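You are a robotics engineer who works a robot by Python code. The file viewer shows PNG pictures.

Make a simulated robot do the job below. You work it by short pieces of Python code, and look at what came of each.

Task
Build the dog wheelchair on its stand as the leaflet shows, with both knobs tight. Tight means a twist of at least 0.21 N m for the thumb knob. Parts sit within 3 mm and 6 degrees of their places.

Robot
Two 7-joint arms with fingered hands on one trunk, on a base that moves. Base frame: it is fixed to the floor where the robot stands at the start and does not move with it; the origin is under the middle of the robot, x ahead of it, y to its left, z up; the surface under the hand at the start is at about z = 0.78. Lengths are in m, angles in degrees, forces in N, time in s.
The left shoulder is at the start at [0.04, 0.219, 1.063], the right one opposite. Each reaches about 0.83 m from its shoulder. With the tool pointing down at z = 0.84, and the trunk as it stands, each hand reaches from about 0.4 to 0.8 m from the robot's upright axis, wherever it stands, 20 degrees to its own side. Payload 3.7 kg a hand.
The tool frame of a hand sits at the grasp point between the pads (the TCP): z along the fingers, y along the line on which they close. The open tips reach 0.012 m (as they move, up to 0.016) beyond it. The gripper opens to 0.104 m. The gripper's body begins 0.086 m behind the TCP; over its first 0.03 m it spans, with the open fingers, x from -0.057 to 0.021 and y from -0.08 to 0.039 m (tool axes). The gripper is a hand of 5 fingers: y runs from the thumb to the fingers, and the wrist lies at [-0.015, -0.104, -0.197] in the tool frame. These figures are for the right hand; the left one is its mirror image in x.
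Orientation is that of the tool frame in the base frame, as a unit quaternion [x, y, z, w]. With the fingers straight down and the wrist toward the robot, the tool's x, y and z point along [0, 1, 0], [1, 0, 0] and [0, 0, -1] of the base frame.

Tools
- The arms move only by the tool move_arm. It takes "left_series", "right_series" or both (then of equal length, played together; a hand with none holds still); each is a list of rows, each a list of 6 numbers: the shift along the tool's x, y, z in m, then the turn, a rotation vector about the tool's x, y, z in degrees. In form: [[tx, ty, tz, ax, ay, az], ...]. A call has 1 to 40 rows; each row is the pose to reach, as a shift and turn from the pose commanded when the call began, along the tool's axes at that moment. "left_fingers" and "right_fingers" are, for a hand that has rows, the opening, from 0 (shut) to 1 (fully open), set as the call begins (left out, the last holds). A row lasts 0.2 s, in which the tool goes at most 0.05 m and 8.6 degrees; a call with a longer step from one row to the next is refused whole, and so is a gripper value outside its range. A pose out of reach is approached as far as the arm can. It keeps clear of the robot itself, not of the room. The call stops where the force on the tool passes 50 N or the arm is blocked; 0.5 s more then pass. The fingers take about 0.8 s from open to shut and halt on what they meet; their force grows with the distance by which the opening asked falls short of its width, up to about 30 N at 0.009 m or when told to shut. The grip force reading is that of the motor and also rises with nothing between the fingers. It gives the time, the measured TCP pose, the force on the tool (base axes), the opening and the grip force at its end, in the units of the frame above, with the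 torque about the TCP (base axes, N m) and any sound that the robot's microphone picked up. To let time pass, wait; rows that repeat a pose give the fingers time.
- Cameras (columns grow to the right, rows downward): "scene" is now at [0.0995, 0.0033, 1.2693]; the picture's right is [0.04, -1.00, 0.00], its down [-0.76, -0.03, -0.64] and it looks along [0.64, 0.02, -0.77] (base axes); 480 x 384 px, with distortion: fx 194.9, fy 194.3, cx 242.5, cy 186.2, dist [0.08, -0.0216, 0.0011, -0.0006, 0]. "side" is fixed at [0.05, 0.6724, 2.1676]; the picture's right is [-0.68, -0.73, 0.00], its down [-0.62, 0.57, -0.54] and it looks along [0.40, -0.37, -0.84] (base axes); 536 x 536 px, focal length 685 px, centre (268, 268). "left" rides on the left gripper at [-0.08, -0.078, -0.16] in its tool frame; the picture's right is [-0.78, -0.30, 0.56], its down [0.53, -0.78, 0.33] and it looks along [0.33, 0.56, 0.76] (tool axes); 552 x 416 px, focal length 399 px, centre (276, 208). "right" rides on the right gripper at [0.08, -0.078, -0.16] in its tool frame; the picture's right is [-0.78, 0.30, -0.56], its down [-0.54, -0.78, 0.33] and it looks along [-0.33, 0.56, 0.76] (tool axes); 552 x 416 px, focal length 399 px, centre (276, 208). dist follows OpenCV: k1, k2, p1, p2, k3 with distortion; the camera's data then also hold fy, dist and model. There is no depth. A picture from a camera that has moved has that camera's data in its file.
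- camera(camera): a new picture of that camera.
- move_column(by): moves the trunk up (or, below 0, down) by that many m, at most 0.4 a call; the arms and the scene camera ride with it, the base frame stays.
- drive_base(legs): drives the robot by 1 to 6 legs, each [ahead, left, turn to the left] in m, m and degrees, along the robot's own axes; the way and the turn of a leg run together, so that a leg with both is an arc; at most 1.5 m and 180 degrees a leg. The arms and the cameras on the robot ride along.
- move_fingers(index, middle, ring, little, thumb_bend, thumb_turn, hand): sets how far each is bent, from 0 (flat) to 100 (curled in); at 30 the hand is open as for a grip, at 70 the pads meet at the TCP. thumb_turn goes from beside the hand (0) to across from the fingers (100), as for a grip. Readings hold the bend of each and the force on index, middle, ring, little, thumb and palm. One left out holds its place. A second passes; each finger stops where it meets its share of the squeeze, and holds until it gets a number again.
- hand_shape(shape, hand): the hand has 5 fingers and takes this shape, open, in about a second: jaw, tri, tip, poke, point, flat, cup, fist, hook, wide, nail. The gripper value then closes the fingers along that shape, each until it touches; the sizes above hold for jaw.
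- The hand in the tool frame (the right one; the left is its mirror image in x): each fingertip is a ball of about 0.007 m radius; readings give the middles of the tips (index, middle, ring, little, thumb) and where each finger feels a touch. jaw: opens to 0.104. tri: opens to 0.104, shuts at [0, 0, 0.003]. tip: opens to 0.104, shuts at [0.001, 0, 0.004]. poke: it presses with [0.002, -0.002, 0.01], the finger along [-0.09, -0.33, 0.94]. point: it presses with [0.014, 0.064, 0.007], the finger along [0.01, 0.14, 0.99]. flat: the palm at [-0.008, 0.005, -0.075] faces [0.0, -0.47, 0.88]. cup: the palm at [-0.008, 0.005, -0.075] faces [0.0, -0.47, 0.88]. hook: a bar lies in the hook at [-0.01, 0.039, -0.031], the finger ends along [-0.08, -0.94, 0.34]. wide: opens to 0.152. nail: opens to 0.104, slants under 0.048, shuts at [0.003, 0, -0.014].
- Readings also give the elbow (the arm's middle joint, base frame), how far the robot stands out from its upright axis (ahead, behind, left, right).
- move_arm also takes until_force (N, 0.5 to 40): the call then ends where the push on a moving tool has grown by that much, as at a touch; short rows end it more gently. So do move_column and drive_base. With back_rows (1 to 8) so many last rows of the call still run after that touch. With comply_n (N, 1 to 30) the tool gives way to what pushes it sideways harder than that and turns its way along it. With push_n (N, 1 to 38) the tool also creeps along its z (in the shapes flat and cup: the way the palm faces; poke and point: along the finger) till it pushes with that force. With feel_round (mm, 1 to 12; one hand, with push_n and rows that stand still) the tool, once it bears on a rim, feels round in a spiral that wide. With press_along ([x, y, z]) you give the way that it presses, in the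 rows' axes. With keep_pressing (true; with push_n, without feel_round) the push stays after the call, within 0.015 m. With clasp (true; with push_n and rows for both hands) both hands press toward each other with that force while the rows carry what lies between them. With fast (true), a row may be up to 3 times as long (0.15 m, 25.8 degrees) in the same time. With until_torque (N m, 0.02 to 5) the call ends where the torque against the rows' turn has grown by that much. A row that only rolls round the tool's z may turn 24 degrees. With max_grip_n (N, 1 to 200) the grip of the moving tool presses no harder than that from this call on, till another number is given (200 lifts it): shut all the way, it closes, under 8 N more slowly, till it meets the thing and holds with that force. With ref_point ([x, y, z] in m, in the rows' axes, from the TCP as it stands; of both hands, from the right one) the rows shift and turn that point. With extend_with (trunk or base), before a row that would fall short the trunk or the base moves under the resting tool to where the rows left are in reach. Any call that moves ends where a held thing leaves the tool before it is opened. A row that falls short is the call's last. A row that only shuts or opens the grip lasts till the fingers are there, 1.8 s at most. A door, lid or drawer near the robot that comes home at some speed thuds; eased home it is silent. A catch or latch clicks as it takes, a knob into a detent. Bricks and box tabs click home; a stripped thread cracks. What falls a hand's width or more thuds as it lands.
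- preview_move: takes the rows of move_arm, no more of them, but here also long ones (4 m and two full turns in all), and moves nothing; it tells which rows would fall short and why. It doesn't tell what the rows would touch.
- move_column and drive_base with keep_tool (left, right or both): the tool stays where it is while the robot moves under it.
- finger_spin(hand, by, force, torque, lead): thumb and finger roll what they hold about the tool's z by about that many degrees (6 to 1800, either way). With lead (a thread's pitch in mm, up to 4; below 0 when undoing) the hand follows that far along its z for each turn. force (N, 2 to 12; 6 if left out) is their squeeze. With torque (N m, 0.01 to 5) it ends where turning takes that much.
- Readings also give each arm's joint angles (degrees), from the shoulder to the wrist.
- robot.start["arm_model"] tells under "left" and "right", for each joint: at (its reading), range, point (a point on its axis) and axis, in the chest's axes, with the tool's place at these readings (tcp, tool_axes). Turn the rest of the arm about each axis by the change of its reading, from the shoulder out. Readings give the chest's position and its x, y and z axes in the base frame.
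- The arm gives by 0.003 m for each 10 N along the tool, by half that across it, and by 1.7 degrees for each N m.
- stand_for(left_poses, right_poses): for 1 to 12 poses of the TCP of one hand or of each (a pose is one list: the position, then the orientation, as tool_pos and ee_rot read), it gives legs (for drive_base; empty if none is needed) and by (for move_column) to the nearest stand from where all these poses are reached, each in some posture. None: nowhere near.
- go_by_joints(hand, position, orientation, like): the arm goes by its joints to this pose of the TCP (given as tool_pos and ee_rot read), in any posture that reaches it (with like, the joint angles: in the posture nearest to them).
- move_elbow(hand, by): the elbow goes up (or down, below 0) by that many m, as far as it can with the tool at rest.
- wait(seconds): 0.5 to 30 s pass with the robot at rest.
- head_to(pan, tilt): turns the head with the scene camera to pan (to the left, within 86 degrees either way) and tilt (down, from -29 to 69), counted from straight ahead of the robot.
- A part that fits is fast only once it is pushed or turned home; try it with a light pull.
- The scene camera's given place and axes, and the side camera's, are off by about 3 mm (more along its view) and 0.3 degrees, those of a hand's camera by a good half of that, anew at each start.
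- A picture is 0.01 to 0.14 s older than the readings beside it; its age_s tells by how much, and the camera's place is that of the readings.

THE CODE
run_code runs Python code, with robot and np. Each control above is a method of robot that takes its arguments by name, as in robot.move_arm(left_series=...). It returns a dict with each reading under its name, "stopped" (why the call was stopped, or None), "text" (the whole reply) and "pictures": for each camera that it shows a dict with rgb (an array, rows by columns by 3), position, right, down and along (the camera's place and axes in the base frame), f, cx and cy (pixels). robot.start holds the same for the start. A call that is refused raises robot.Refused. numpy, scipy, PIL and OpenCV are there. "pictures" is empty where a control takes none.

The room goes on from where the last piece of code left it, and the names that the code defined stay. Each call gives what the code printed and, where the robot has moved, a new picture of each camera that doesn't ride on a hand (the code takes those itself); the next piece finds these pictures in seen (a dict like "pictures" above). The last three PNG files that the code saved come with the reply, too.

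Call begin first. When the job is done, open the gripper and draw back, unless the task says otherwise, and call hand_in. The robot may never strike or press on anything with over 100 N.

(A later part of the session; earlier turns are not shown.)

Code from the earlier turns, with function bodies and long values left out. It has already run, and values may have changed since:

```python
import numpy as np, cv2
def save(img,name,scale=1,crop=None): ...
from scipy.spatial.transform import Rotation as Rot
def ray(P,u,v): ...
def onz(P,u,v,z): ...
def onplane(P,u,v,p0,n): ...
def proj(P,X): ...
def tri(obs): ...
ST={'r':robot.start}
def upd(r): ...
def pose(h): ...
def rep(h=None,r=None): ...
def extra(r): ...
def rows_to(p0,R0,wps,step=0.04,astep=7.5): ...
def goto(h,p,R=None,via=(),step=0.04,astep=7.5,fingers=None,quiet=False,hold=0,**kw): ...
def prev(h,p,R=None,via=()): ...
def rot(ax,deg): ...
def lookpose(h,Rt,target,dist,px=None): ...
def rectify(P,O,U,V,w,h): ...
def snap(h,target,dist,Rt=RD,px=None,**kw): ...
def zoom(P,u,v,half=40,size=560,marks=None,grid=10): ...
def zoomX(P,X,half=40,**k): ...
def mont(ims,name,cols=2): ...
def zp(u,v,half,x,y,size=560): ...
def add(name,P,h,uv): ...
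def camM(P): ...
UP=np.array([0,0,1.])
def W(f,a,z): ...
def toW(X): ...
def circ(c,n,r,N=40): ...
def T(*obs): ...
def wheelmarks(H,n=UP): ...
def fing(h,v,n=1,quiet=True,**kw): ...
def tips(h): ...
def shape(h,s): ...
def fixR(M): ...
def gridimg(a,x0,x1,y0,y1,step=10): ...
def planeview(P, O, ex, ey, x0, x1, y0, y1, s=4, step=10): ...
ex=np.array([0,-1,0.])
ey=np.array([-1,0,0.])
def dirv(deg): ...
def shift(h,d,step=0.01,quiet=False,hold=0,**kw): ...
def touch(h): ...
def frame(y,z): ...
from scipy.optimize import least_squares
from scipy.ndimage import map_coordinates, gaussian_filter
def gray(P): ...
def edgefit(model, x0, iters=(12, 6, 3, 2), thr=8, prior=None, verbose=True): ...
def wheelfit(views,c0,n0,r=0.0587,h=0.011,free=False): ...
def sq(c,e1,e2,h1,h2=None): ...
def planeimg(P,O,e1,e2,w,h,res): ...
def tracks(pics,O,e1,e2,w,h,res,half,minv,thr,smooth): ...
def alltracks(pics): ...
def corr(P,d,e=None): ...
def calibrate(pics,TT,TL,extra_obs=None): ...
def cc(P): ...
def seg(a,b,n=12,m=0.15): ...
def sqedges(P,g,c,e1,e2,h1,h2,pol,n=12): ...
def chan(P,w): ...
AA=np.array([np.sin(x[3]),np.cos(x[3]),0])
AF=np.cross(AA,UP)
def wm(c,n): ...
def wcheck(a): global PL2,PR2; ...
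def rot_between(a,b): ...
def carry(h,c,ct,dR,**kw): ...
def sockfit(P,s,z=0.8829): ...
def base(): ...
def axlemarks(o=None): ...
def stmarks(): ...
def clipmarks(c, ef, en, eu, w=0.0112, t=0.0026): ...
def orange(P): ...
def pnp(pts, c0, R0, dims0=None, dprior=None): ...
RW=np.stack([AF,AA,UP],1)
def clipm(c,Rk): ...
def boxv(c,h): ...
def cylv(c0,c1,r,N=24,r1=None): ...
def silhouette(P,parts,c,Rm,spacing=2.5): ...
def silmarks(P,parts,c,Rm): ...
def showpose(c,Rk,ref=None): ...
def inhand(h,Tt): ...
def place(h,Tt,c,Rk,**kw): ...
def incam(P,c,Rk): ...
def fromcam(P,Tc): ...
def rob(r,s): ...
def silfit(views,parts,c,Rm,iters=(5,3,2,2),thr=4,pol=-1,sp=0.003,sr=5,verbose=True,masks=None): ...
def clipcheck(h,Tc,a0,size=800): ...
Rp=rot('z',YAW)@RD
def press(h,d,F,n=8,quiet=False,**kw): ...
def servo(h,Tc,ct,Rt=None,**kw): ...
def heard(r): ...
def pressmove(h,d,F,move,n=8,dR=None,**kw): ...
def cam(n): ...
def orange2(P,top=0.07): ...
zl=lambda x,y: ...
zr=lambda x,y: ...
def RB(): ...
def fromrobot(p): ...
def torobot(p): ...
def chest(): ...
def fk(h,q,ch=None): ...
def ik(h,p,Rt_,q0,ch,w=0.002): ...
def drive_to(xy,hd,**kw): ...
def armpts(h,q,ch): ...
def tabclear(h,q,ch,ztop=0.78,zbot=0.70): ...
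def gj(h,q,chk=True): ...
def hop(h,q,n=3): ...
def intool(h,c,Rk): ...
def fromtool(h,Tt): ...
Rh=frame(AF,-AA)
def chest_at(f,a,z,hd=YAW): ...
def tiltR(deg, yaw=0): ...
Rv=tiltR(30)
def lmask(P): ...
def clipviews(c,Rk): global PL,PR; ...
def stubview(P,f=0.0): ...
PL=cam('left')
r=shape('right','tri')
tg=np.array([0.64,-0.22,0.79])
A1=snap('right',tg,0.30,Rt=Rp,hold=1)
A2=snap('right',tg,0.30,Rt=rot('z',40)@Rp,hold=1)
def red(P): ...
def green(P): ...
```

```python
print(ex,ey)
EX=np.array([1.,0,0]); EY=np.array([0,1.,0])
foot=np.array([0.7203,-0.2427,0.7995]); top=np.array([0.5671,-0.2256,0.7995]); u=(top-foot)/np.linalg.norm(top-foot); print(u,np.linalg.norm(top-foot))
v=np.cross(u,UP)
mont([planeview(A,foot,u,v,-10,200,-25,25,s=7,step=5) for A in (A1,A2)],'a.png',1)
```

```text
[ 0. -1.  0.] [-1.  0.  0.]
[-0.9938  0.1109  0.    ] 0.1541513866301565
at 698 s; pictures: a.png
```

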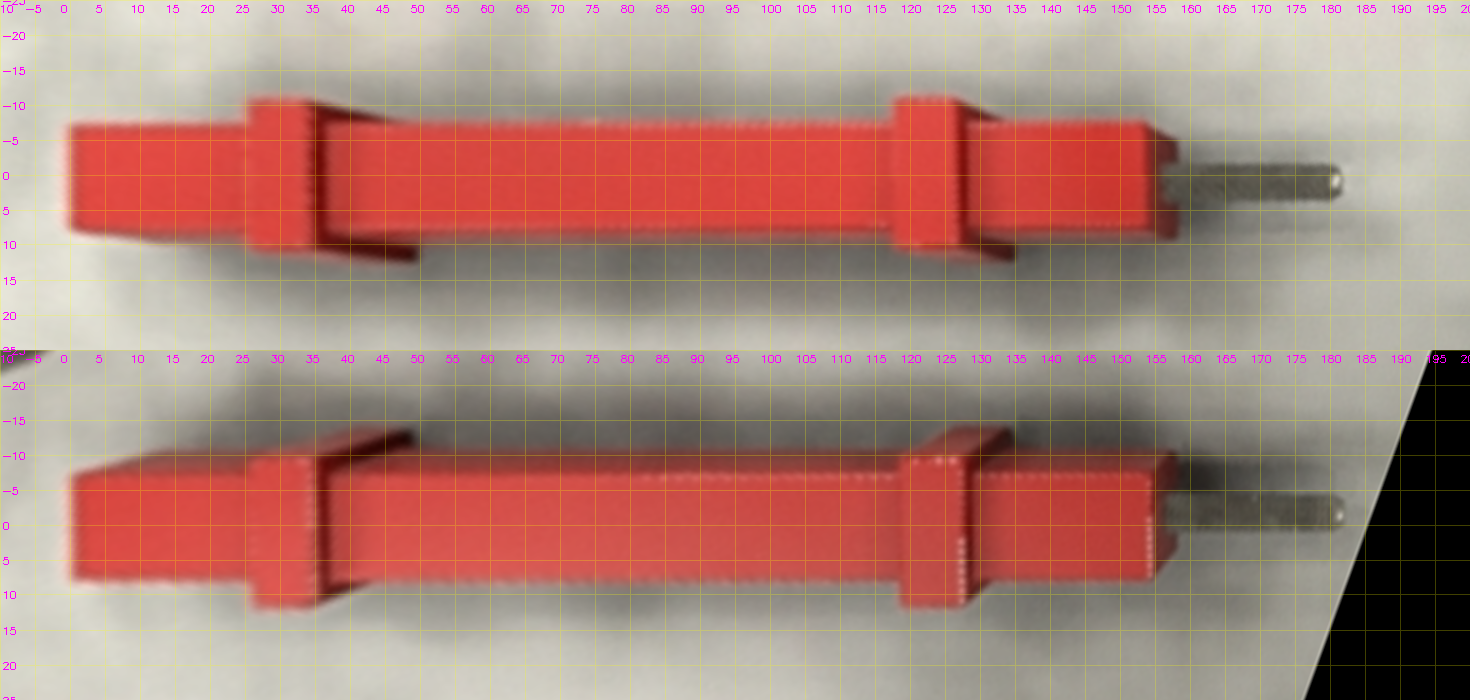

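```python
def postmodel(L=0.1545,c1=(0.028,0.037),c2=(0.1195,0.1285),w=0.0079,cw=0.011):
    return [boxv([0,0,L/2],[w,w,L/2]),boxv([0,0,np.mean(c1)],[cw,cw,(c1[1]-c1[0])/2]),boxv([0,0,np.mean(c2)],[cw,cw,(c2[1]-c2[0])/2])]
POST=postmodel(); STUD=[cylv([0,0,0.1545],[0,0,0.180],0.0025,12)]
Rk=frame(v,u); c=np.array([foot[0],foot[1],0.791])
cP,RP=silfit([(A1,red(A1)),(A2,red(A2))],POST,c,Rk,sp=0.003,sr=2); print(cP,RP)
mont([zoomX(A,cP+RP[:,2]*0.09,140,size=700,marks=silmarks(A,POST+STUD,cP,RP)) for A in (A1,A2)],'a.png')
def postgrasp(h,cP,u,s,tilt):
    # tool leaning toward the stud; index side toward the stud
    z=-UP*np.cos(np.radians(tilt))-u*np.sin(np.radians(tilt)); xs=u*np.cos(np.radians(tilt))-UP*np.sin(np.radians(tilt))
    x=xs if h=='right' else -xs
    R=frame(np.cross(z,x),z); p=cP+u*s; p[2]=0.7925
    return p-R@np.array([0,0,0.0035]),R
u=RP[:,2]*[1,1,0]; u/=np.linalg.norm(u)
pg,Rg=postgrasp('right',cP,u,0.09,30); print(toW(pg),RW.T@Rg)
r=fing('right',0.40,n=1); touch('right')
p0,R0=pose('right'); pre=pg+UP*0.07
rows=rows_to(p0,R0,[(pre+UP*0.04,Rg),(pg,Rg)],0.03,6); print(len(rows),robot.preview_move(right_series=rows)['text'][:500])
q=np.array(ST['r']['right_joint angles'],float)
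Ri=frame(AF,AA*np.cos(np.radians(30))-UP*0.5)
for nm,p_,R_ in [('g',pg,Rg),('up',W(0.05,-0.25,1.05),Rg),('i',W(0,0.083,0.98),Ri)]:
    q,e=ik('right',p_,R_,q,chest()); print(nm,q.round(),round(e,3),toW(fk('right',q,chest())[2][3]).round(2))
```

```text
sil n [146, 167] med 0.25
[ 0.721  -0.2421  0.7905] [[ 0.0041  0.109  -0.994 ]
 [-0.0132  0.994   0.1089]
 [ 0.9999  0.0126  0.0056]]
[ 0.1166 -0.2151  0.7955] [[-0.864  -0.0681  0.4988]
 [-0.059   0.9977  0.0341]
 [-0.5     0.     -0.866 ]]
[] [[8.9, 28.3, 4.3], [-8.5, 28.2, 3.4], [-24.8, -6.9, -55.6], [-36.2, -8.0, -62.2], [-0.3, -29.6, 3.6]]
15 every row is in reach
right fingertips at the last pose, as now bent (base frame): [[0.629, -0.204, 0.788], [0.644, -0.205, 0.797], [0.625, -0.239, 0.856], [0.63, -0.24, 0.867], [0.63, -0.261, 0.793]]
g [  46.   31.  -29.   55.   83.  -68. -109.] 0.002 [-0.26 -0.33  0.98]
up [ 59.  48. -24.  84.  91. -90. -80.] 0.001 [-0.27 -0.4   1.07]
i [ 22. -15.  -3. 110.  30. -81.  34.] 0.003 [-0.34 -0.09  0.88]
at 701 s; pictures: scene, side, a.png
```

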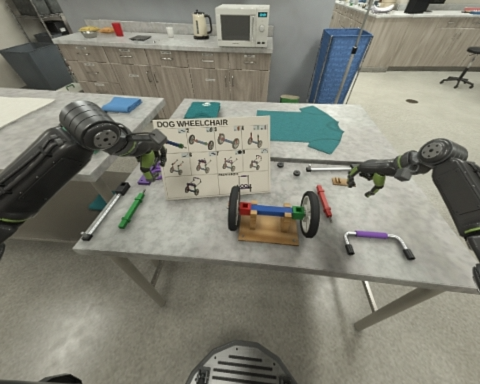

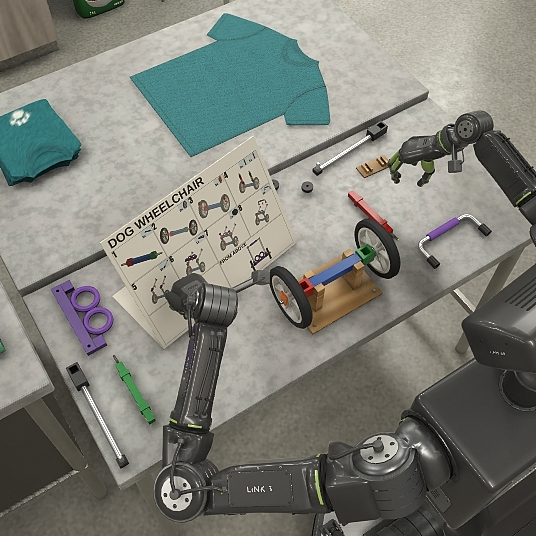

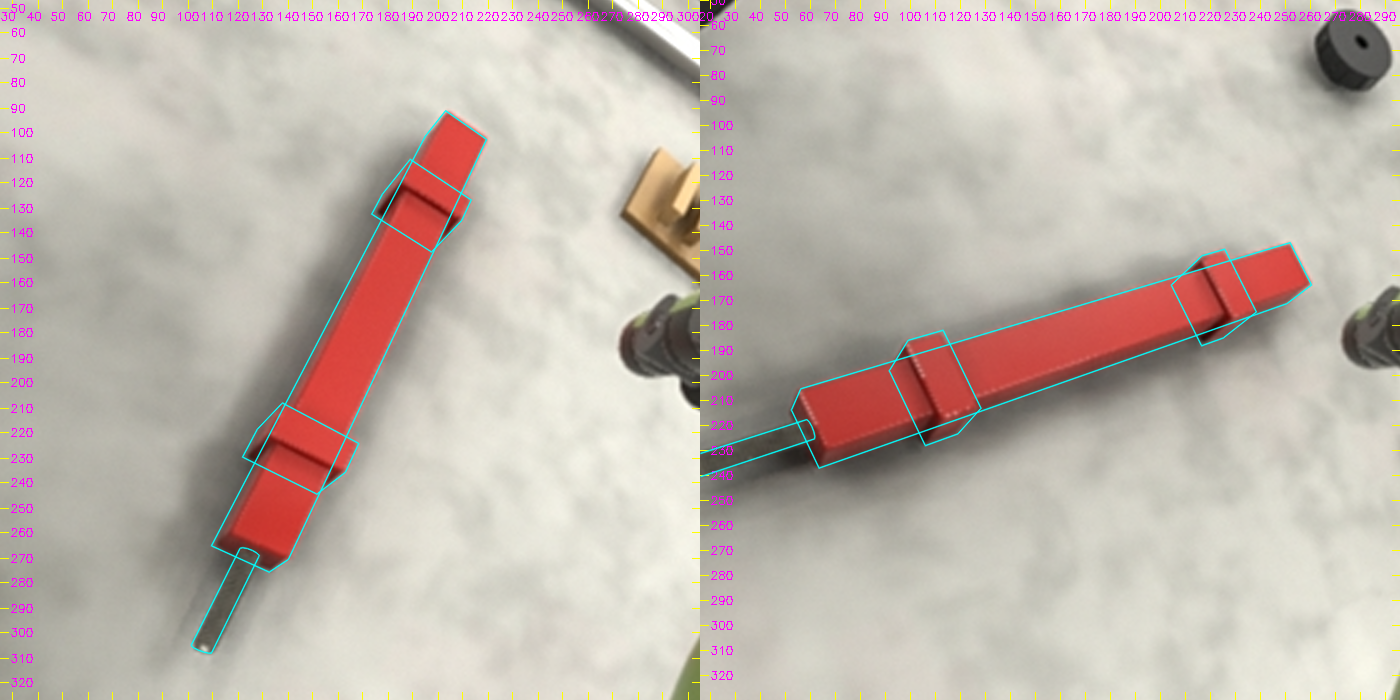

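```python
r=goto('right',pg+UP*0.03,Rg,via=[(pg+UP*0.10-AA*0.02,Rg)],step=0.025,astep=6,hold=1)
P=cam('right')
c2,R2=silfit([(P,red(P))],POST,cP,RP,sp=[0.003,0.003,0.0003],sr=[0.3,0.3,2],masks=[lmask(P)]); print(c2-cP, np.degrees(Rot.from_matrix(R2@RP.T).as_rotvec()))
p,R=pose('right'); print('mid err',(c2+R2[:,2]*0.09)-(p+R@np.array([0,0,0.0035])))
save(zoom(P,276,208,210,size=900,marks=silmarks(P,POST+STUD,c2,R2),grid=50),'a.png')
```

```text
right pos [ 0.6297 -0.2339  0.826 ] q [0.054, 0.964, -0.012, 0.259] F [0.5, -0.4, 0.3] M [0.02, 0.0, -0.02] gap 0.0431 grip 0.1 ff [0.1, 0.0, 0.0, 0.0, 0.0, 0.1] J [47.2, 34.2, -30.9, 59.5, 84.6, -69.4, -104.6]
>> right joints allow a turn about the tool's z of: [120.0, -100.0]
sil n [88] med 0.23
[ 0.0004 -0.0002 -0.    ] [-0.0075 -0.0723  0.2339]
mid err [ 0.0004  0.0011 -0.0321]
at 705 s; pictures: scene, side, a.png
```

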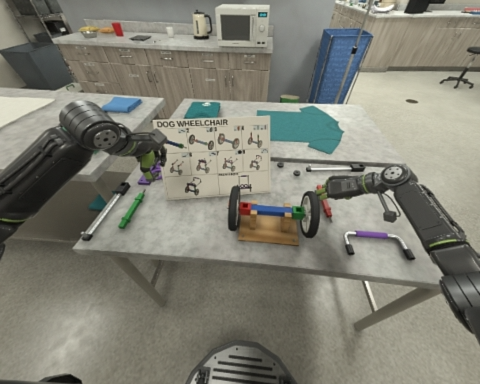

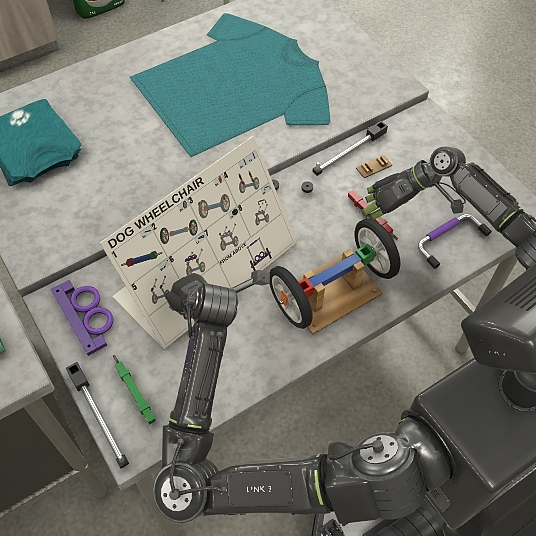

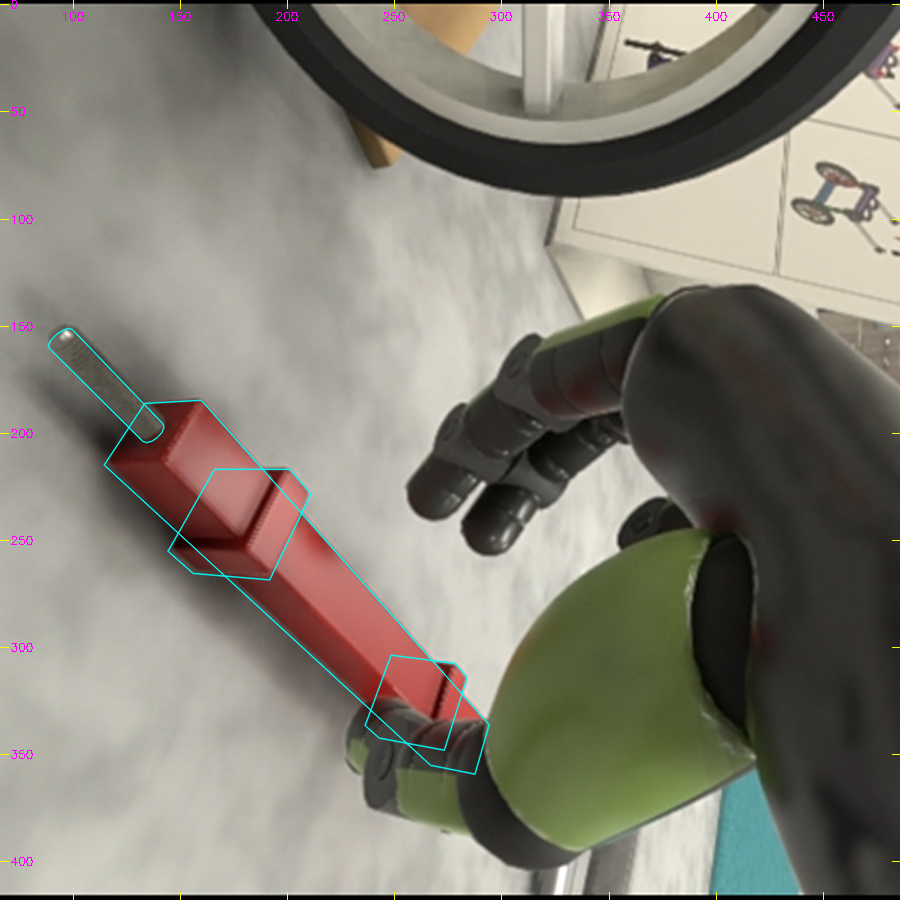

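```python
r=shift('right',[0.0004,0.0015,-0.0305],step=0.006,until_force=3,hold=1); touch('right')
r=fing('right',0.0,n=2,max_grip_n=15,quiet=False); touch('right')
r=shift('right',UP*0.025,step=0.008,hold=1); touch('right')
P=cam('right')
c3,R3=silfit([(P,red(P))],POST,c2+UP*0.025,R2,sp=0.003,sr=3); print(c3-c2, np.degrees(Rot.from_matrix(R3@R2.T).as_rotvec()))
save(zoom(P,276,208,210,size=900,marks=silmarks(P,POST+STUD,c3,R3),grid=50),'a.png')
```

```text
right pos [ 0.6306 -0.2307  0.7972] q [0.054, 0.964, -0.012, 0.259] F [-0.6, -0.2, 1.4] M [0.03, 0.03, 0.03] gap 0.0431 grip 0.1 ff [1.6, 0.0, 0.0, 0.1, 0.1, 0.0] J [46.0, 32.1, -30.8, 55.5, 84.5, -67.3, -108.6]
>> right joints allow a turn about the tool's z of: [110.0, -100.0]
['right_touch: [[0.0129, 0.0285, 0.0121], -, -, -, -]'] [[8.9, 28.3, 4.3], [-8.5, 28.2, 3.4], [-24.8, -6.9, -55.6], [-36.2, -8.0, -62.2], [-0.3, -29.6, 3.6]]
right pos [ 0.6301 -0.2294  0.7972] q [0.055, 0.964, -0.011, 0.258] F [0.1, 0.9, 4.5] M [0.05, 0.0, 0.03] gap 0.0108 grip 15.2 ff [6.4, 0.7, 0.0, 0.1, 3.3, 0.0] J [46.0, 32.1, -30.8, 55.6, 84.5, -67.3, -108.4]
>> right joints allow a turn about the tool's z of: [110.0, -100.0]
['right_touch: [[0.0122, 0.0082, 0.0085], [-0.0093, 0.004, 0.004], -, -, [-0.0001, -0.0111, 0.0032]]'] [[9.3, 9.4, 4.9], [-9.3, 11.2, 4.3], [-24.8, -6.9, -55.6], [-36.2, -8.0, -62.2], [0.3, -17.6, 2.6]]
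right pos [ 0.6321 -0.2314  0.8197] q [0.054, 0.965, -0.012, 0.258] F [0.2, 0.7, -1.1] M [0.02, 0.03, -0.02] gap 0.0085 grip 14.9 ff [8.4, 7.1, 0.0, 0.1, 15.5, 0.0] J [47.1, 33.3, -30.7, 58.5, 84.0, -69.1, -105.2]
>> right joints allow a turn about the tool's z of: [120.0, -100.0]
['right_touch: [[0.0086, 0.0037, 0.0044], [-0.0079, 0.0051, 0.0041], -, -, [0.0001, -0.0111, 0.0027]]'] [[9.0, 8.1, 5.3], [-7.6, 10.5, 4.0], [-24.6, -5.0, -65.6], [-37.5, -6.7, -69.7], [-0.3, -15.5, 3.4]]
sil n [18] med 0.28
[0.0014 0.0002 0.025 ] [-1.1221 -0.826  -0.3644]
at 710 s; pictures: scene, side, a.png
```

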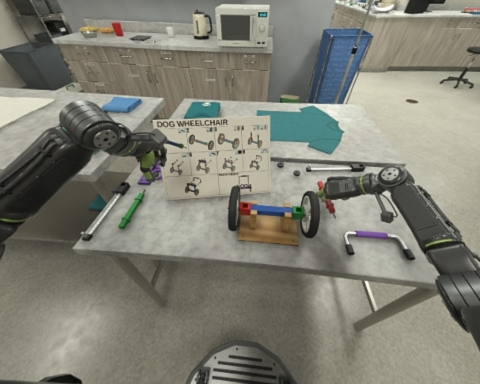

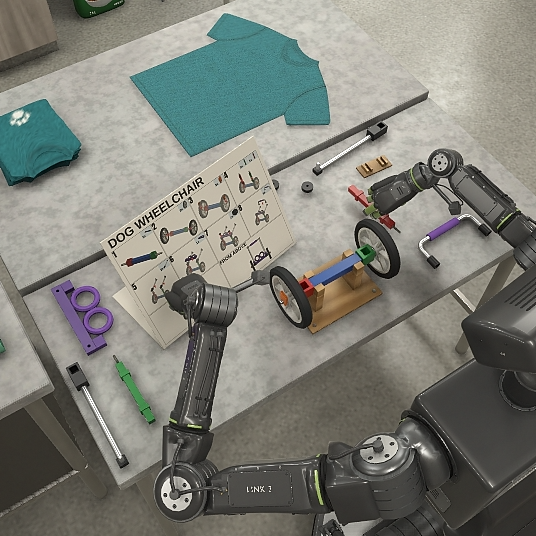

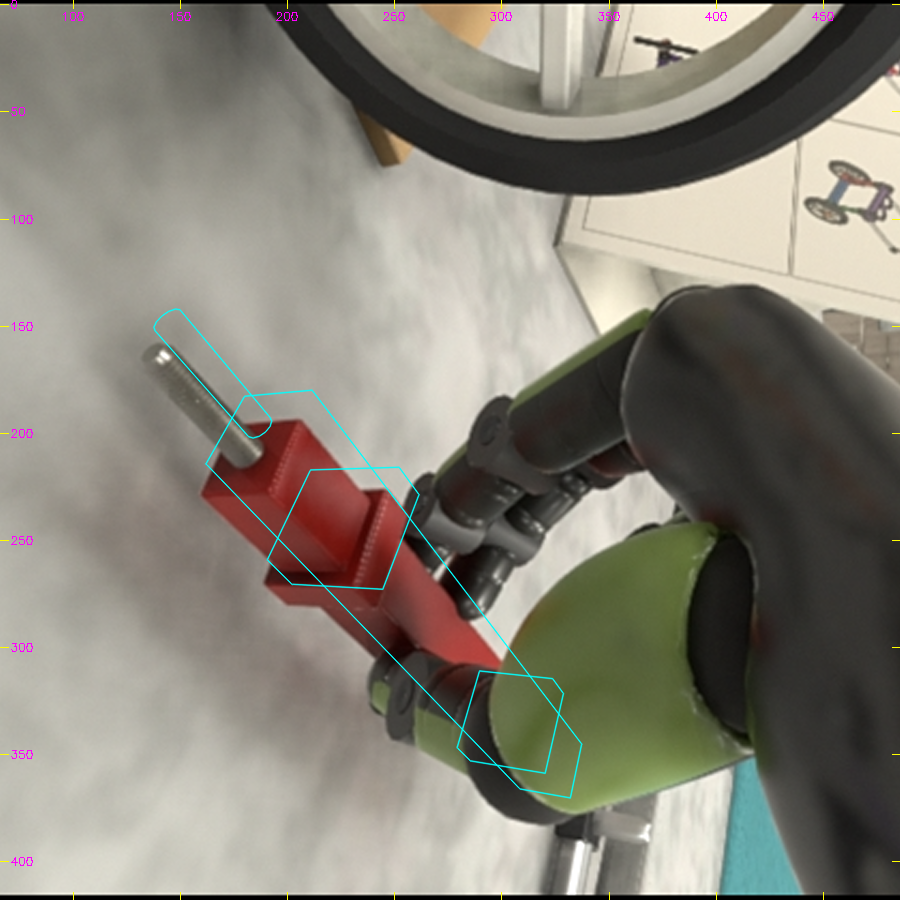

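```python
p,R=pose('right')
Rk=rot(UP,3)@R2; c3=c2+UP*0.025+R2[:,2]*0.09-R[:,1]*0.003-Rk[:,2]*0.09
c3,R3=silfit([(P,red(P))],POST,c3,Rk,sp=0.004,sr=4,iters=(10,8,5,3,2,2)); print(c3-c2, np.degrees(Rot.from_matrix(R3@R2.T).as_rotvec()))
save(zoom(P,230,240,110,size=900,marks=silmarks(P,POST+STUD,c3,R3),grid=20),'a.png')
Tp=intool('right',c3,R3); print(Tp[0],Tp[0]+Tp[1][:,2]*0.09,Tp[1])
r=goto('right',W(0.06,-0.26,1.03),Rg,via=[(p+UP*0.04-AA*0.03,Rg)],step=0.025)
```

```text
sil n [98] med 0.26
[0.007  0.0004 0.0204] [-0.3649 -0.9626  0.7778]
[-0.0795  0.0001  0.056 ] [-0.001  -0.0016  0.0121] [[-0.4876  0.015   0.8729]
 [-0.0035  0.9998 -0.0191]
 [-0.8731 -0.0124 -0.4874]]
right pos [ 0.5643 -0.2642  1.0308] q [0.053, 0.965, -0.016, 0.258] F [0.3, 0.5, -1.1] M [-0.01, -0.02, -0.03] gap 0.0086 grip 14.7 ff [9.1, 6.1, 0.0, 0.0, 15.4, 0.0] J [57.8, 48.8, -25.3, 81.6, 91.5, -88.1, -83.0]
>> right joints allow a turn about the tool's z of: [320.0, -110.0]
at 713 s; pictures: scene, side, a.png
```

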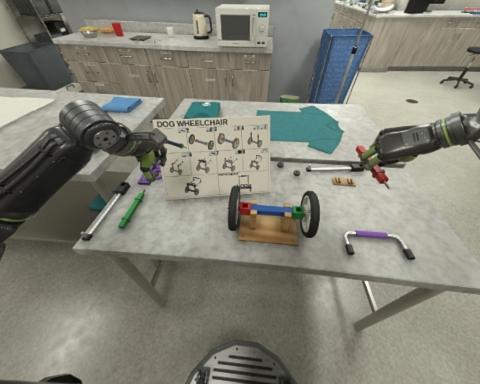

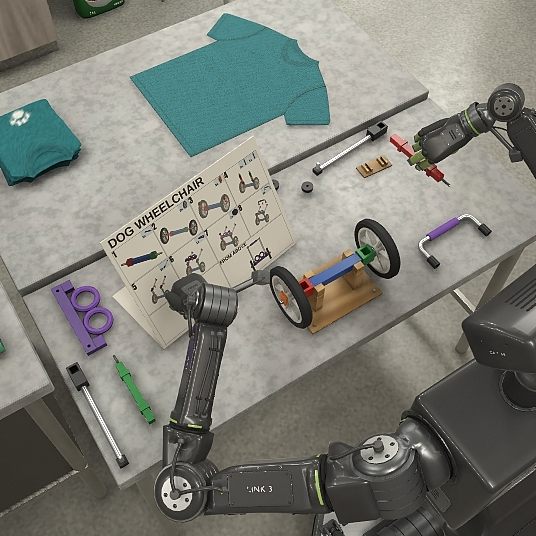

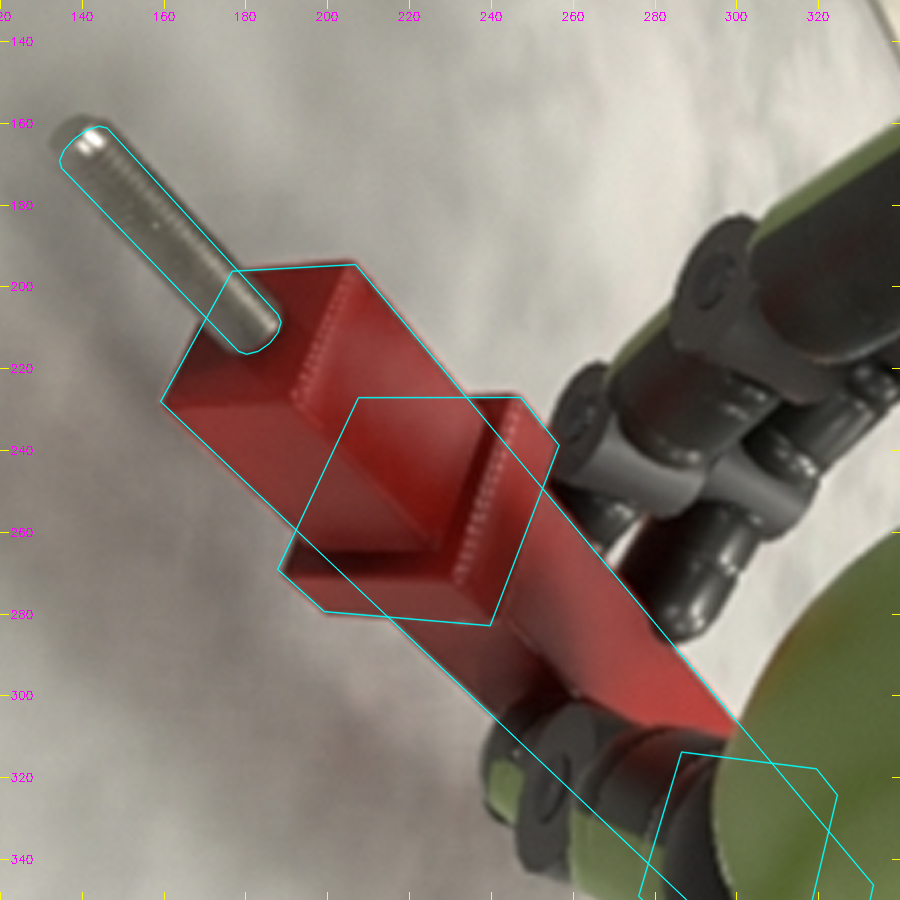

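```python
Rup=np.stack([-AA,AF,UP],1); print(np.linalg.det(Rup))
Ri=Rup@Tp[1].T; print(RW.T@Ri)
p0,R0=pose('right')
wps=[(W(0.0,-0.12,1.09),Ri)]
rows=rows_to(p0,R0,wps,0.03,5); print(len(rows),robot.preview_move(right_series=rows)['text'][:300])
r=goto('right',*wps[0],step=0.03,astep=5); print(toW(r['right_elbow']))
r=shape('left','tip'); r=fing('left',0.1)
r=goto('left',W(-0.115,0.175,0.915),Rv,via=[(W(-0.12,0.22,1.02),Rv)],step=0.03,astep=6); print(toW(r['left_elbow']))
```

```text
1.0
[[ 0.015   0.9998 -0.0124]
 [ 0.4876  0.0035  0.8731]
 [ 0.8729 -0.0191 -0.4874]]
25 every row is in reach
right fingertips at the last pose, as now bent (base frame): [[0.542, -0.112, 1.095], [0.541, -0.122, 1.08], [0.516, -0.188, 1.1], [0.512, -0.196, 1.091], [0.516, -0.114, 1.088]]
right pos [ 0.5313 -0.1184  1.0894] q [0.662, 0.552, 0.385, -0.331] F [-0.8, 0.1, -0.9] M [0.02, -0.01, 0.03] gap 0.0081 grip 14.9 ff [8.5, 6.6, 0.1, 0.0, 15.1, 0.0] J [39.3, 53.3, -18.5, 109.8, 87.8, -57.9, 55.1]
>> right joints allow a turn about the tool's z of: [160.0, -140.0]
[-0.3272 -0.4187  1.0243]
left pos [0.5231 0.2692 1.0128] q [0.756, 0.632, 0.108, 0.129] F [0.5, 0.0, 0.6] M [-0.02, -0.02, -0.01] gap 0.0086 grip 0.0 ff [0.1, 0.0, 0.1, 0.0, 0.0, 0.1] J [44.5, 56.1, -38.0, 144.0, 31.0, -92.8, 60.8]
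>> left hand out of reach, approached as far as the arm can: row 4 (row 4: joint 4 at its end (1 is at the shoulder); short by 0.004 m and 1.0 degrees) | left joints allow a turn about the tool's z of: [250.0, -20.0]
[-0.3294  0.525   1.038 ]
at 723 s; pictures: scene, side
```

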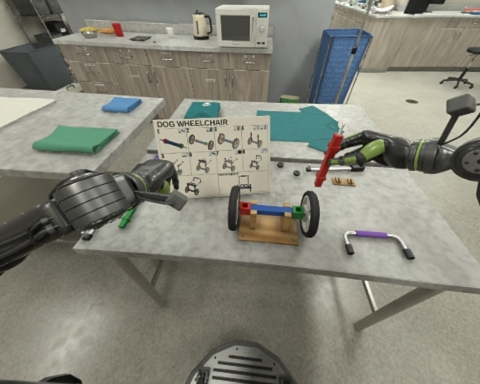

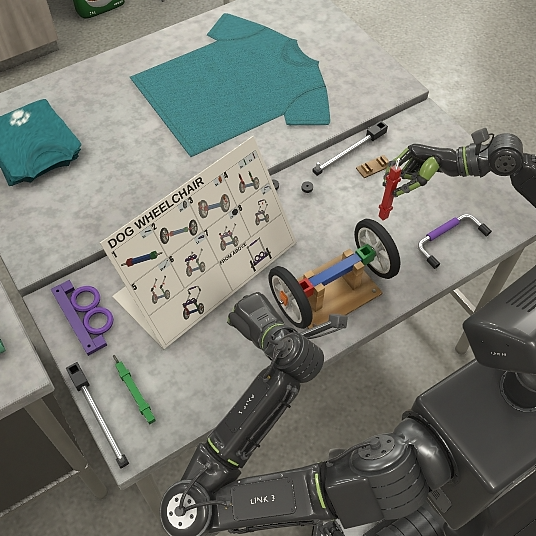

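```python
r=drive_to(W(-0.555,0.135,0)[:2],base()[2])
r=goto('left',W(-0.115,0.175,0.915),Rv,via=[(W(-0.11,0.22,0.97),Rv)],step=0.03,astep=6); print(toW(r['left_elbow']))
c,Rk=fromtool('right',Tp); print(toW(c))
r=carry('right',c,W(0,0.083,0.96),Rup@Rk.T,step=0.025,quiet=True)
c,Rk=fromtool('right',Tp)
r=carry('right',c,W(0,0.080,0.905),Rup@Rk.T,step=0.015,hold=1); print(toW(r['right_elbow']))
PL=cam('left'); PR=cam('right'); save(PL,'a.png',2); save(PR,'b.png',2)
```

```text
base [0.0302, 0.2327, -9.9] [-0.5556  0.1367  0.    ] [0.558, 0.344, 0.549, 0.547] None
left pos [0.4698 0.1934 0.9176] q [0.741, 0.62, 0.166, 0.199] F [0.2, -0.7, -1.0] M [-0.01, 0.01, -0.02] gap 0.0086 grip 0.0 ff [0.0, 0.1, 0.0, 0.0, 0.0, 0.0] J [40.3, 23.5, -72.5, 130.0, -19.0, -98.9, 69.8]
>> left joints allow a turn about the tool's z of: [310.0, -50.0]
[-0.317   0.4684  0.9395]
[-0.0473 -0.0217  0.9923]
right pos [0.5669 0.0696 1.0004] q [0.663, 0.55, 0.381, -0.336] F [-0.5, -0.7, 0.0] M [-0.04, 0.0, 0.0] gap 0.0082 grip 15.0 ff [8.6, 7.2, 0.1, 0.0, 15.7, 0.0] J [41.1, 36.3, -32.7, 101.0, 69.5, -50.4, 57.0]
>> right joints allow a turn about the tool's z of: [150.0, -130.0]
[-0.3274 -0.2605  0.9731]
at 731 s; pictures: scene, side, a.png, b.png
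```

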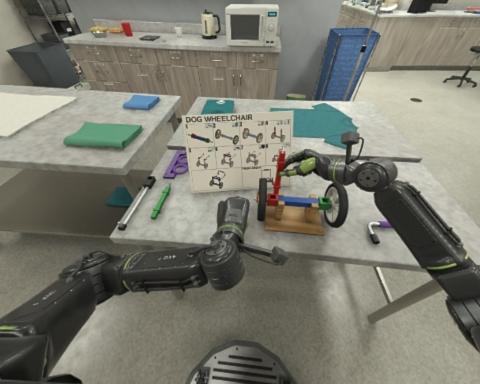

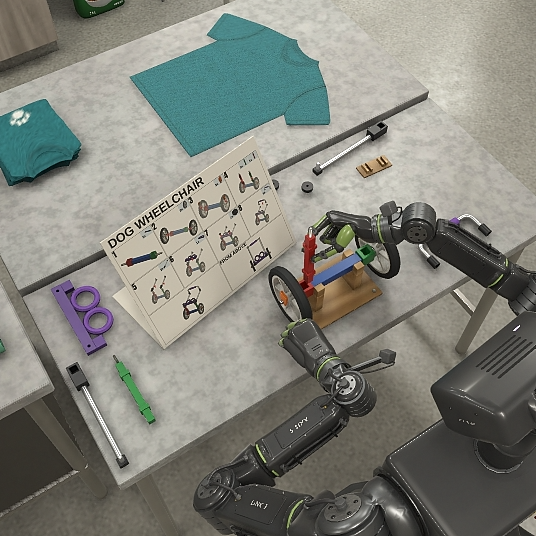

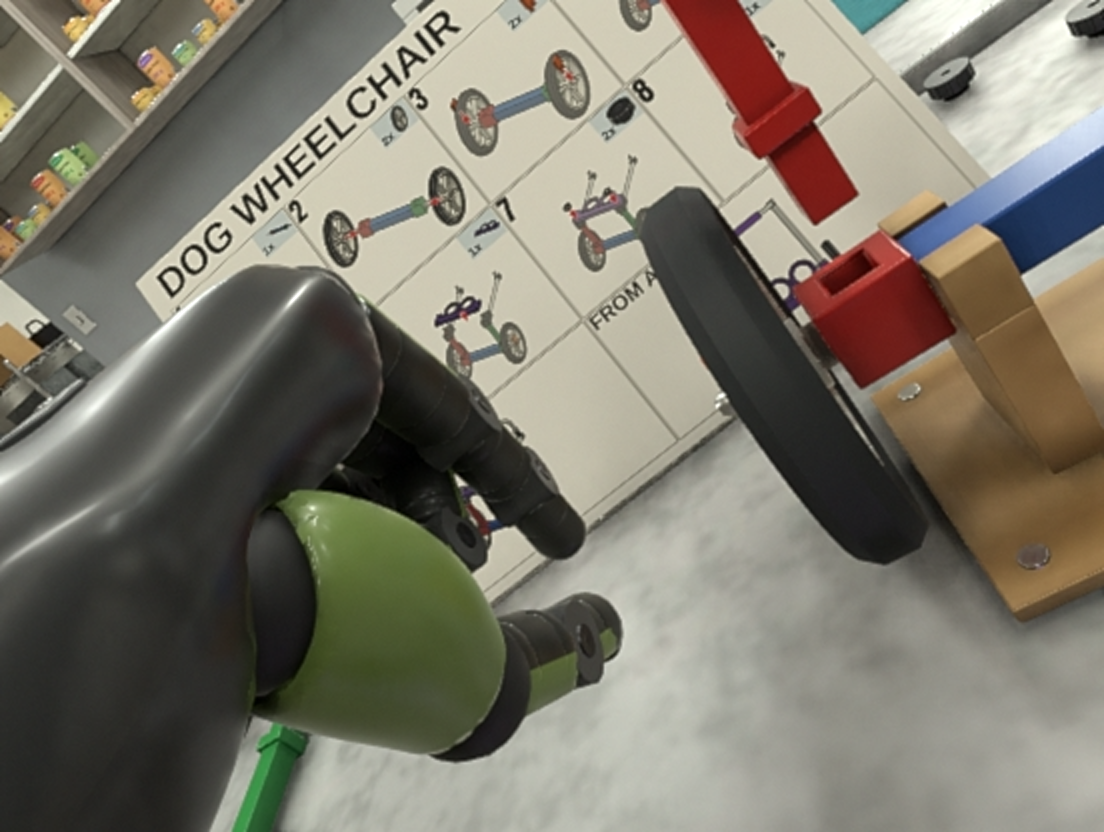

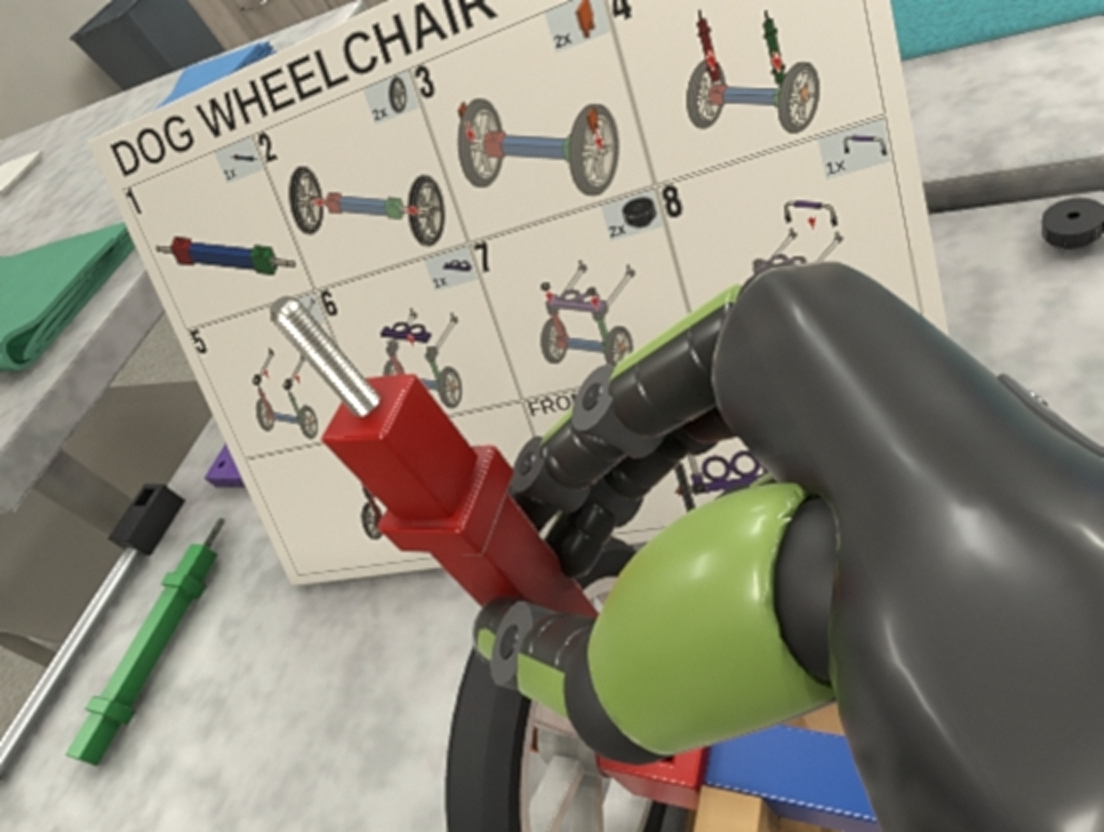

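```python
c,Rk=fromtool('right',Tp)
c,Rk=silfit([(PL,red(PL)),(PR,red(PR))],POST,c-AA*0.003,Rk,sp=0.005,sr=4,iters=(10,8,5,3,2,2))
print('post',toW(c),np.degrees(Rot.from_matrix(RW.T@Rk@Rup.T@RW).as_rotvec()).round(2))
try: print(sockfit(PL,1))
except Exception as e: print(e)
mont([zoomX(PL,W(0,0.083,0.915),90,size=700,marks=silmarks(PL,POST,c,Rk)),zoom(PR,230,240,110,size=700,marks=silmarks(PR,POST+STUD,c,Rk),grid=20)],'a.png')
```

```text
sil n [97, 109] med 0.39
post [-0.0044  0.0767  0.9053] [-0.84  3.   -2.55]
[0.0014 0.0837]
at 731 s; pictures: a.png
```

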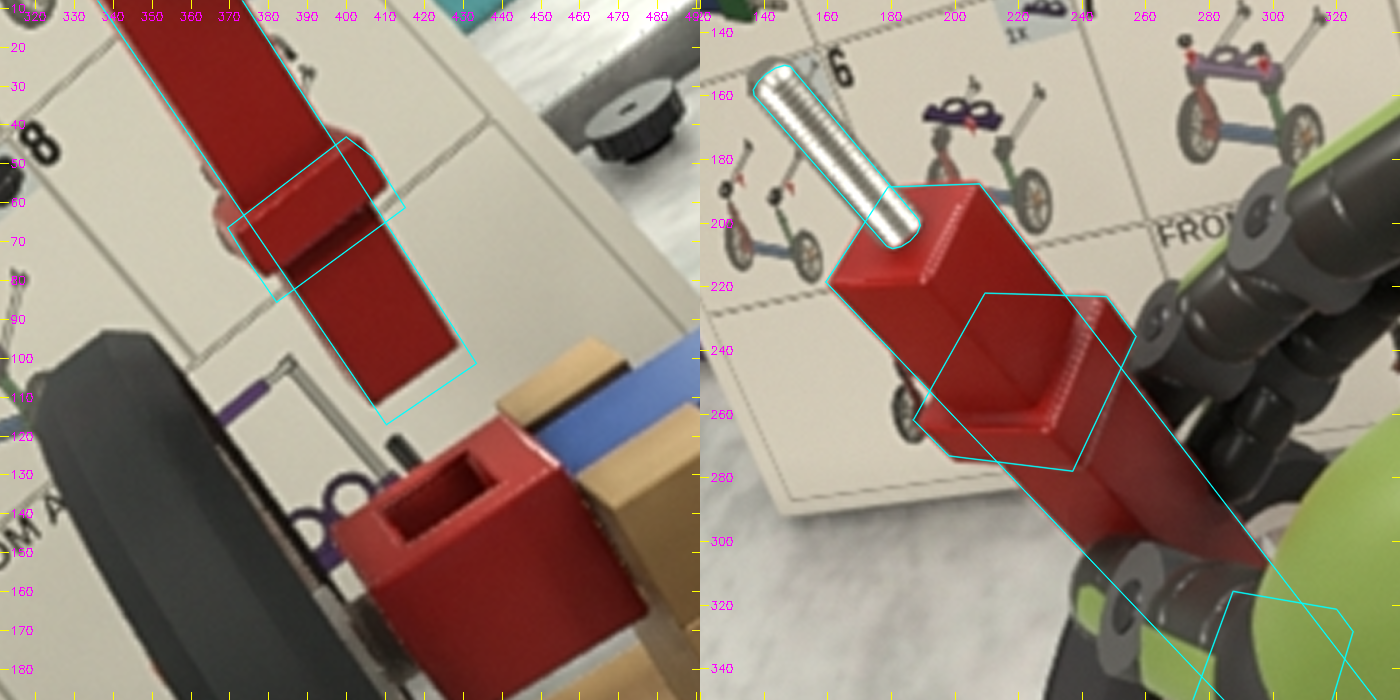

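```python
def mpnp(obs,c,Rk,sp=0.02,sr=20):
    def res(x):
        Rx=Rot.from_rotvec(x[3:]).as_matrix()@Rk
        return np.concatenate([proj(P,c+x[:3]+Rx@np.array(X))[0]-uv for P,X,uv in obs]+[x[:3]/np.array(sp),np.degrees(x[3:])/np.array(sr)])
    s=least_squares(res,np.zeros(6),x_scale=1e-3); print('res',s.fun[:-6].reshape(-1,2).round(1).tolist())
    return c+s.x[:3],Rot.from_rotvec(s.x[3:]).as_matrix()@Rk
w,cw=0.0079,0.011
obs=[(PL,(-w,-w,0),(407.5,112)),(PL,(w,-w,0),(429.5,96.5)),(PL,(-cw,-cw,0.028),(379.5,78.5)),(PL,(cw,-cw,0.028),(411,55.5)),
 (PR,(w,-w,0.1545),(190,220)),(PR,(-w,-w,0.1545),(160,219.5)),(PR,(w,w,0.1545),(207.5,187)),(PR,(-w,w,0.1545),(179,188)),(PR,(cw,-cw,0.1285),(229,265.5)),(PR,(-cw,-cw,0.1285),(187,262)),(PR,(cw,cw,0.1285),(247,222)),(PR,(0,0,0.18),(142,154))]
def showup(c,Rk,nm='post'): print(nm,toW(c),np.degrees(Rot.from_matrix(RW.T@Rk@Rup.T@RW).as_rotvec()).round(2))
c,Rk=mpnp(obs,c,Rk); showup(c,Rk)
c,Rk=silfit([(PL,red(PL)),(PR,red(PR))],POST,c,Rk,sp=0.005,sr=4,iters=(3,2,2)); showup(c,Rk)
mont([zoomX(PL,W(0,0.083,0.915),90,size=700,marks=silmarks(PL,POST,c,Rk)+[sq(W(0.0014,0.0837,0.883),AF,AA,0.009,0.009)] if False else silmarks(PL,POST,c,Rk)),zoom(PR,230,240,110,size=700,marks=silmarks(PR,POST+STUD,c,Rk),grid=20)],'a.png')
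print(intool('right',c+Rk[:,2]*0.09,Rk))
```

```text
res [[-1.1, -0.0], [0.1, 0.1], [0.2, 1.3], [2.1, 0.6], [0.4, -0.0], [-1.3, -0.4], [1.0, -0.8], [-1.4, -0.8], [0.1, 0.8], [-0.0, 0.2], [2.0, -0.9], [-0.9, 0.4]]
post [-0.0015  0.077   0.9085] [ 0.86  0.98 -1.3 ]
sil n [97, 107] med 0.22
post [-0.0047  0.0767  0.9065] [-0.24  2.72 -4.25]
(array([-0.0006, -0.0017,  0.0073]), array([[-0.4792, -0.0577,  0.8758],
       [-0.0813,  0.9965,  0.0212],
       [-0.8739, -0.061 , -0.4822]]))
at 731 s; pictures: a.png
```

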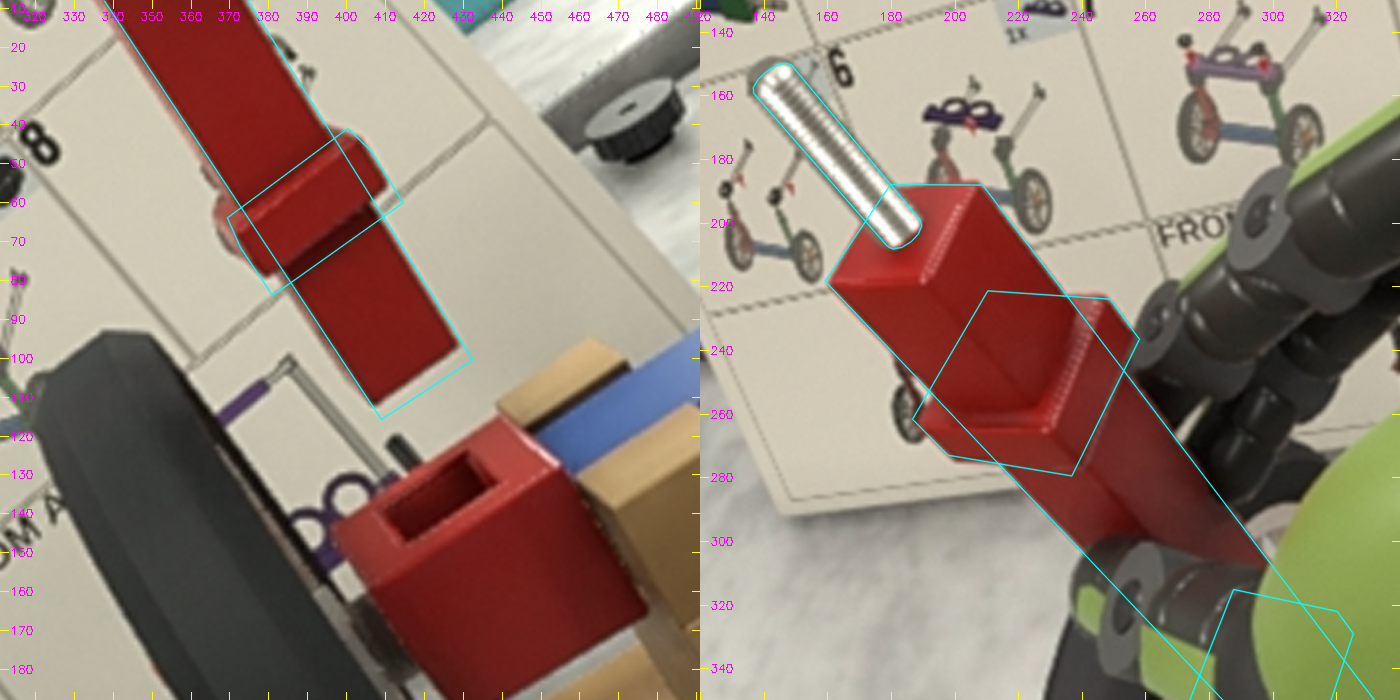

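```python
c,Rk=mpnp(obs,c,Rk)
def rgbf(P): return gaussian_filter(P['rgb'].astype(float),(0.5,0.5,0))
c,Rk=silfit([(PL,rgbf(PL)),(PR,rgbf(PR))],POST,c,Rk,sp=0.002,sr=1.5,iters=(2,2),thr=10); showup(c,Rk)
Tc=incam(PR,c,Rk); Tp=intool('right',c,Rk)
r=carry('right',c,W(0.0005,0.0837,0.889),Rup@Rk.T,step=0.006,hold=1,until_force=3)
PL=cam('left'); PR=cam('right')
c,Rk=fromcam(PR,Tc); showup(c,Rk,'by right cam')
c2,Rk2=silfit([(PL,rgbf(PL))],POST,c,Rk,sp=[0.002,0.002,0.0003],sr=0.5,iters=(3,2,2),thr=10); showup(c2,Rk2,'left cam')
x=sockfit(PL,1); print(x)
```

```text
res [[-1.1, -0.0], [0.1, 0.1], [0.2, 1.3], [2.1, 0.6], [0.4, -0.0], [-1.3, -0.4], [1.0, -0.8], [-1.4, -0.8], [0.1, 0.8], [-0.0, 0.2], [2.0, -0.9], [-0.9, 0.4]]
sil n [103, 126] med 0.31
post [-0.0021  0.0774  0.9071] [ 0.3   1.51 -2.07]
right pos [0.5709 0.0771 0.9819] q [0.651, 0.57, 0.379, -0.328] F [0.0, -0.1, -0.6] M [-0.04, 0.02, 0.01] gap 0.0079 grip 15.0 ff [8.4, 7.0, 0.0, 0.0, 15.3, 0.1] J [39.8, 35.2, -33.7, 98.9, 70.7, -48.0, 51.3]
>> right joints allow a turn about the tool's z of: [150.0, -120.0]
by right cam [0.002  0.0845 0.8879] [-0.19 -0.35 -0.25]
sil n [122] med 0.24
left cam [0.0035 0.0856 0.8879] [ 0.88 -0.19 -0.67]
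[0.0018 0.0836]
at 732 s; pictures: scene, side
```

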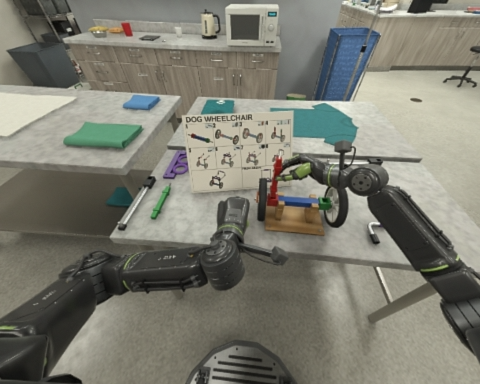

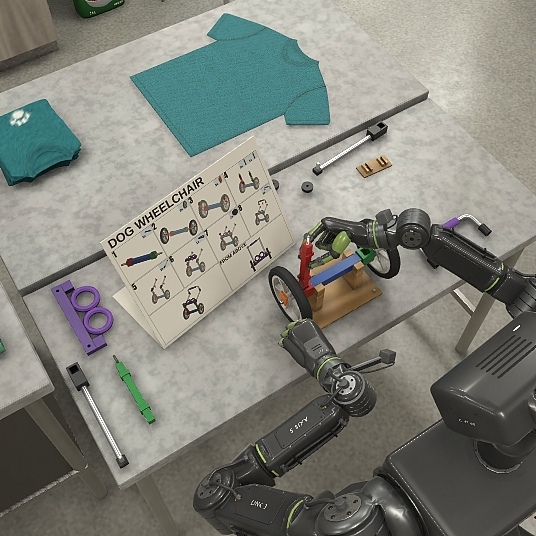

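```python
mont([zoomX(PL,W(0,0.083,0.895),50,size=700,marks=silmarks(PL,POST,c2,Rk2)+[sq(W(x[0],x[1],0.8829),AF,AA,0.009)]),zoomX(PL,W(0,0.083,0.895),50,size=700)],'a.png')
```

```text
at 732 s; pictures: a.png
```

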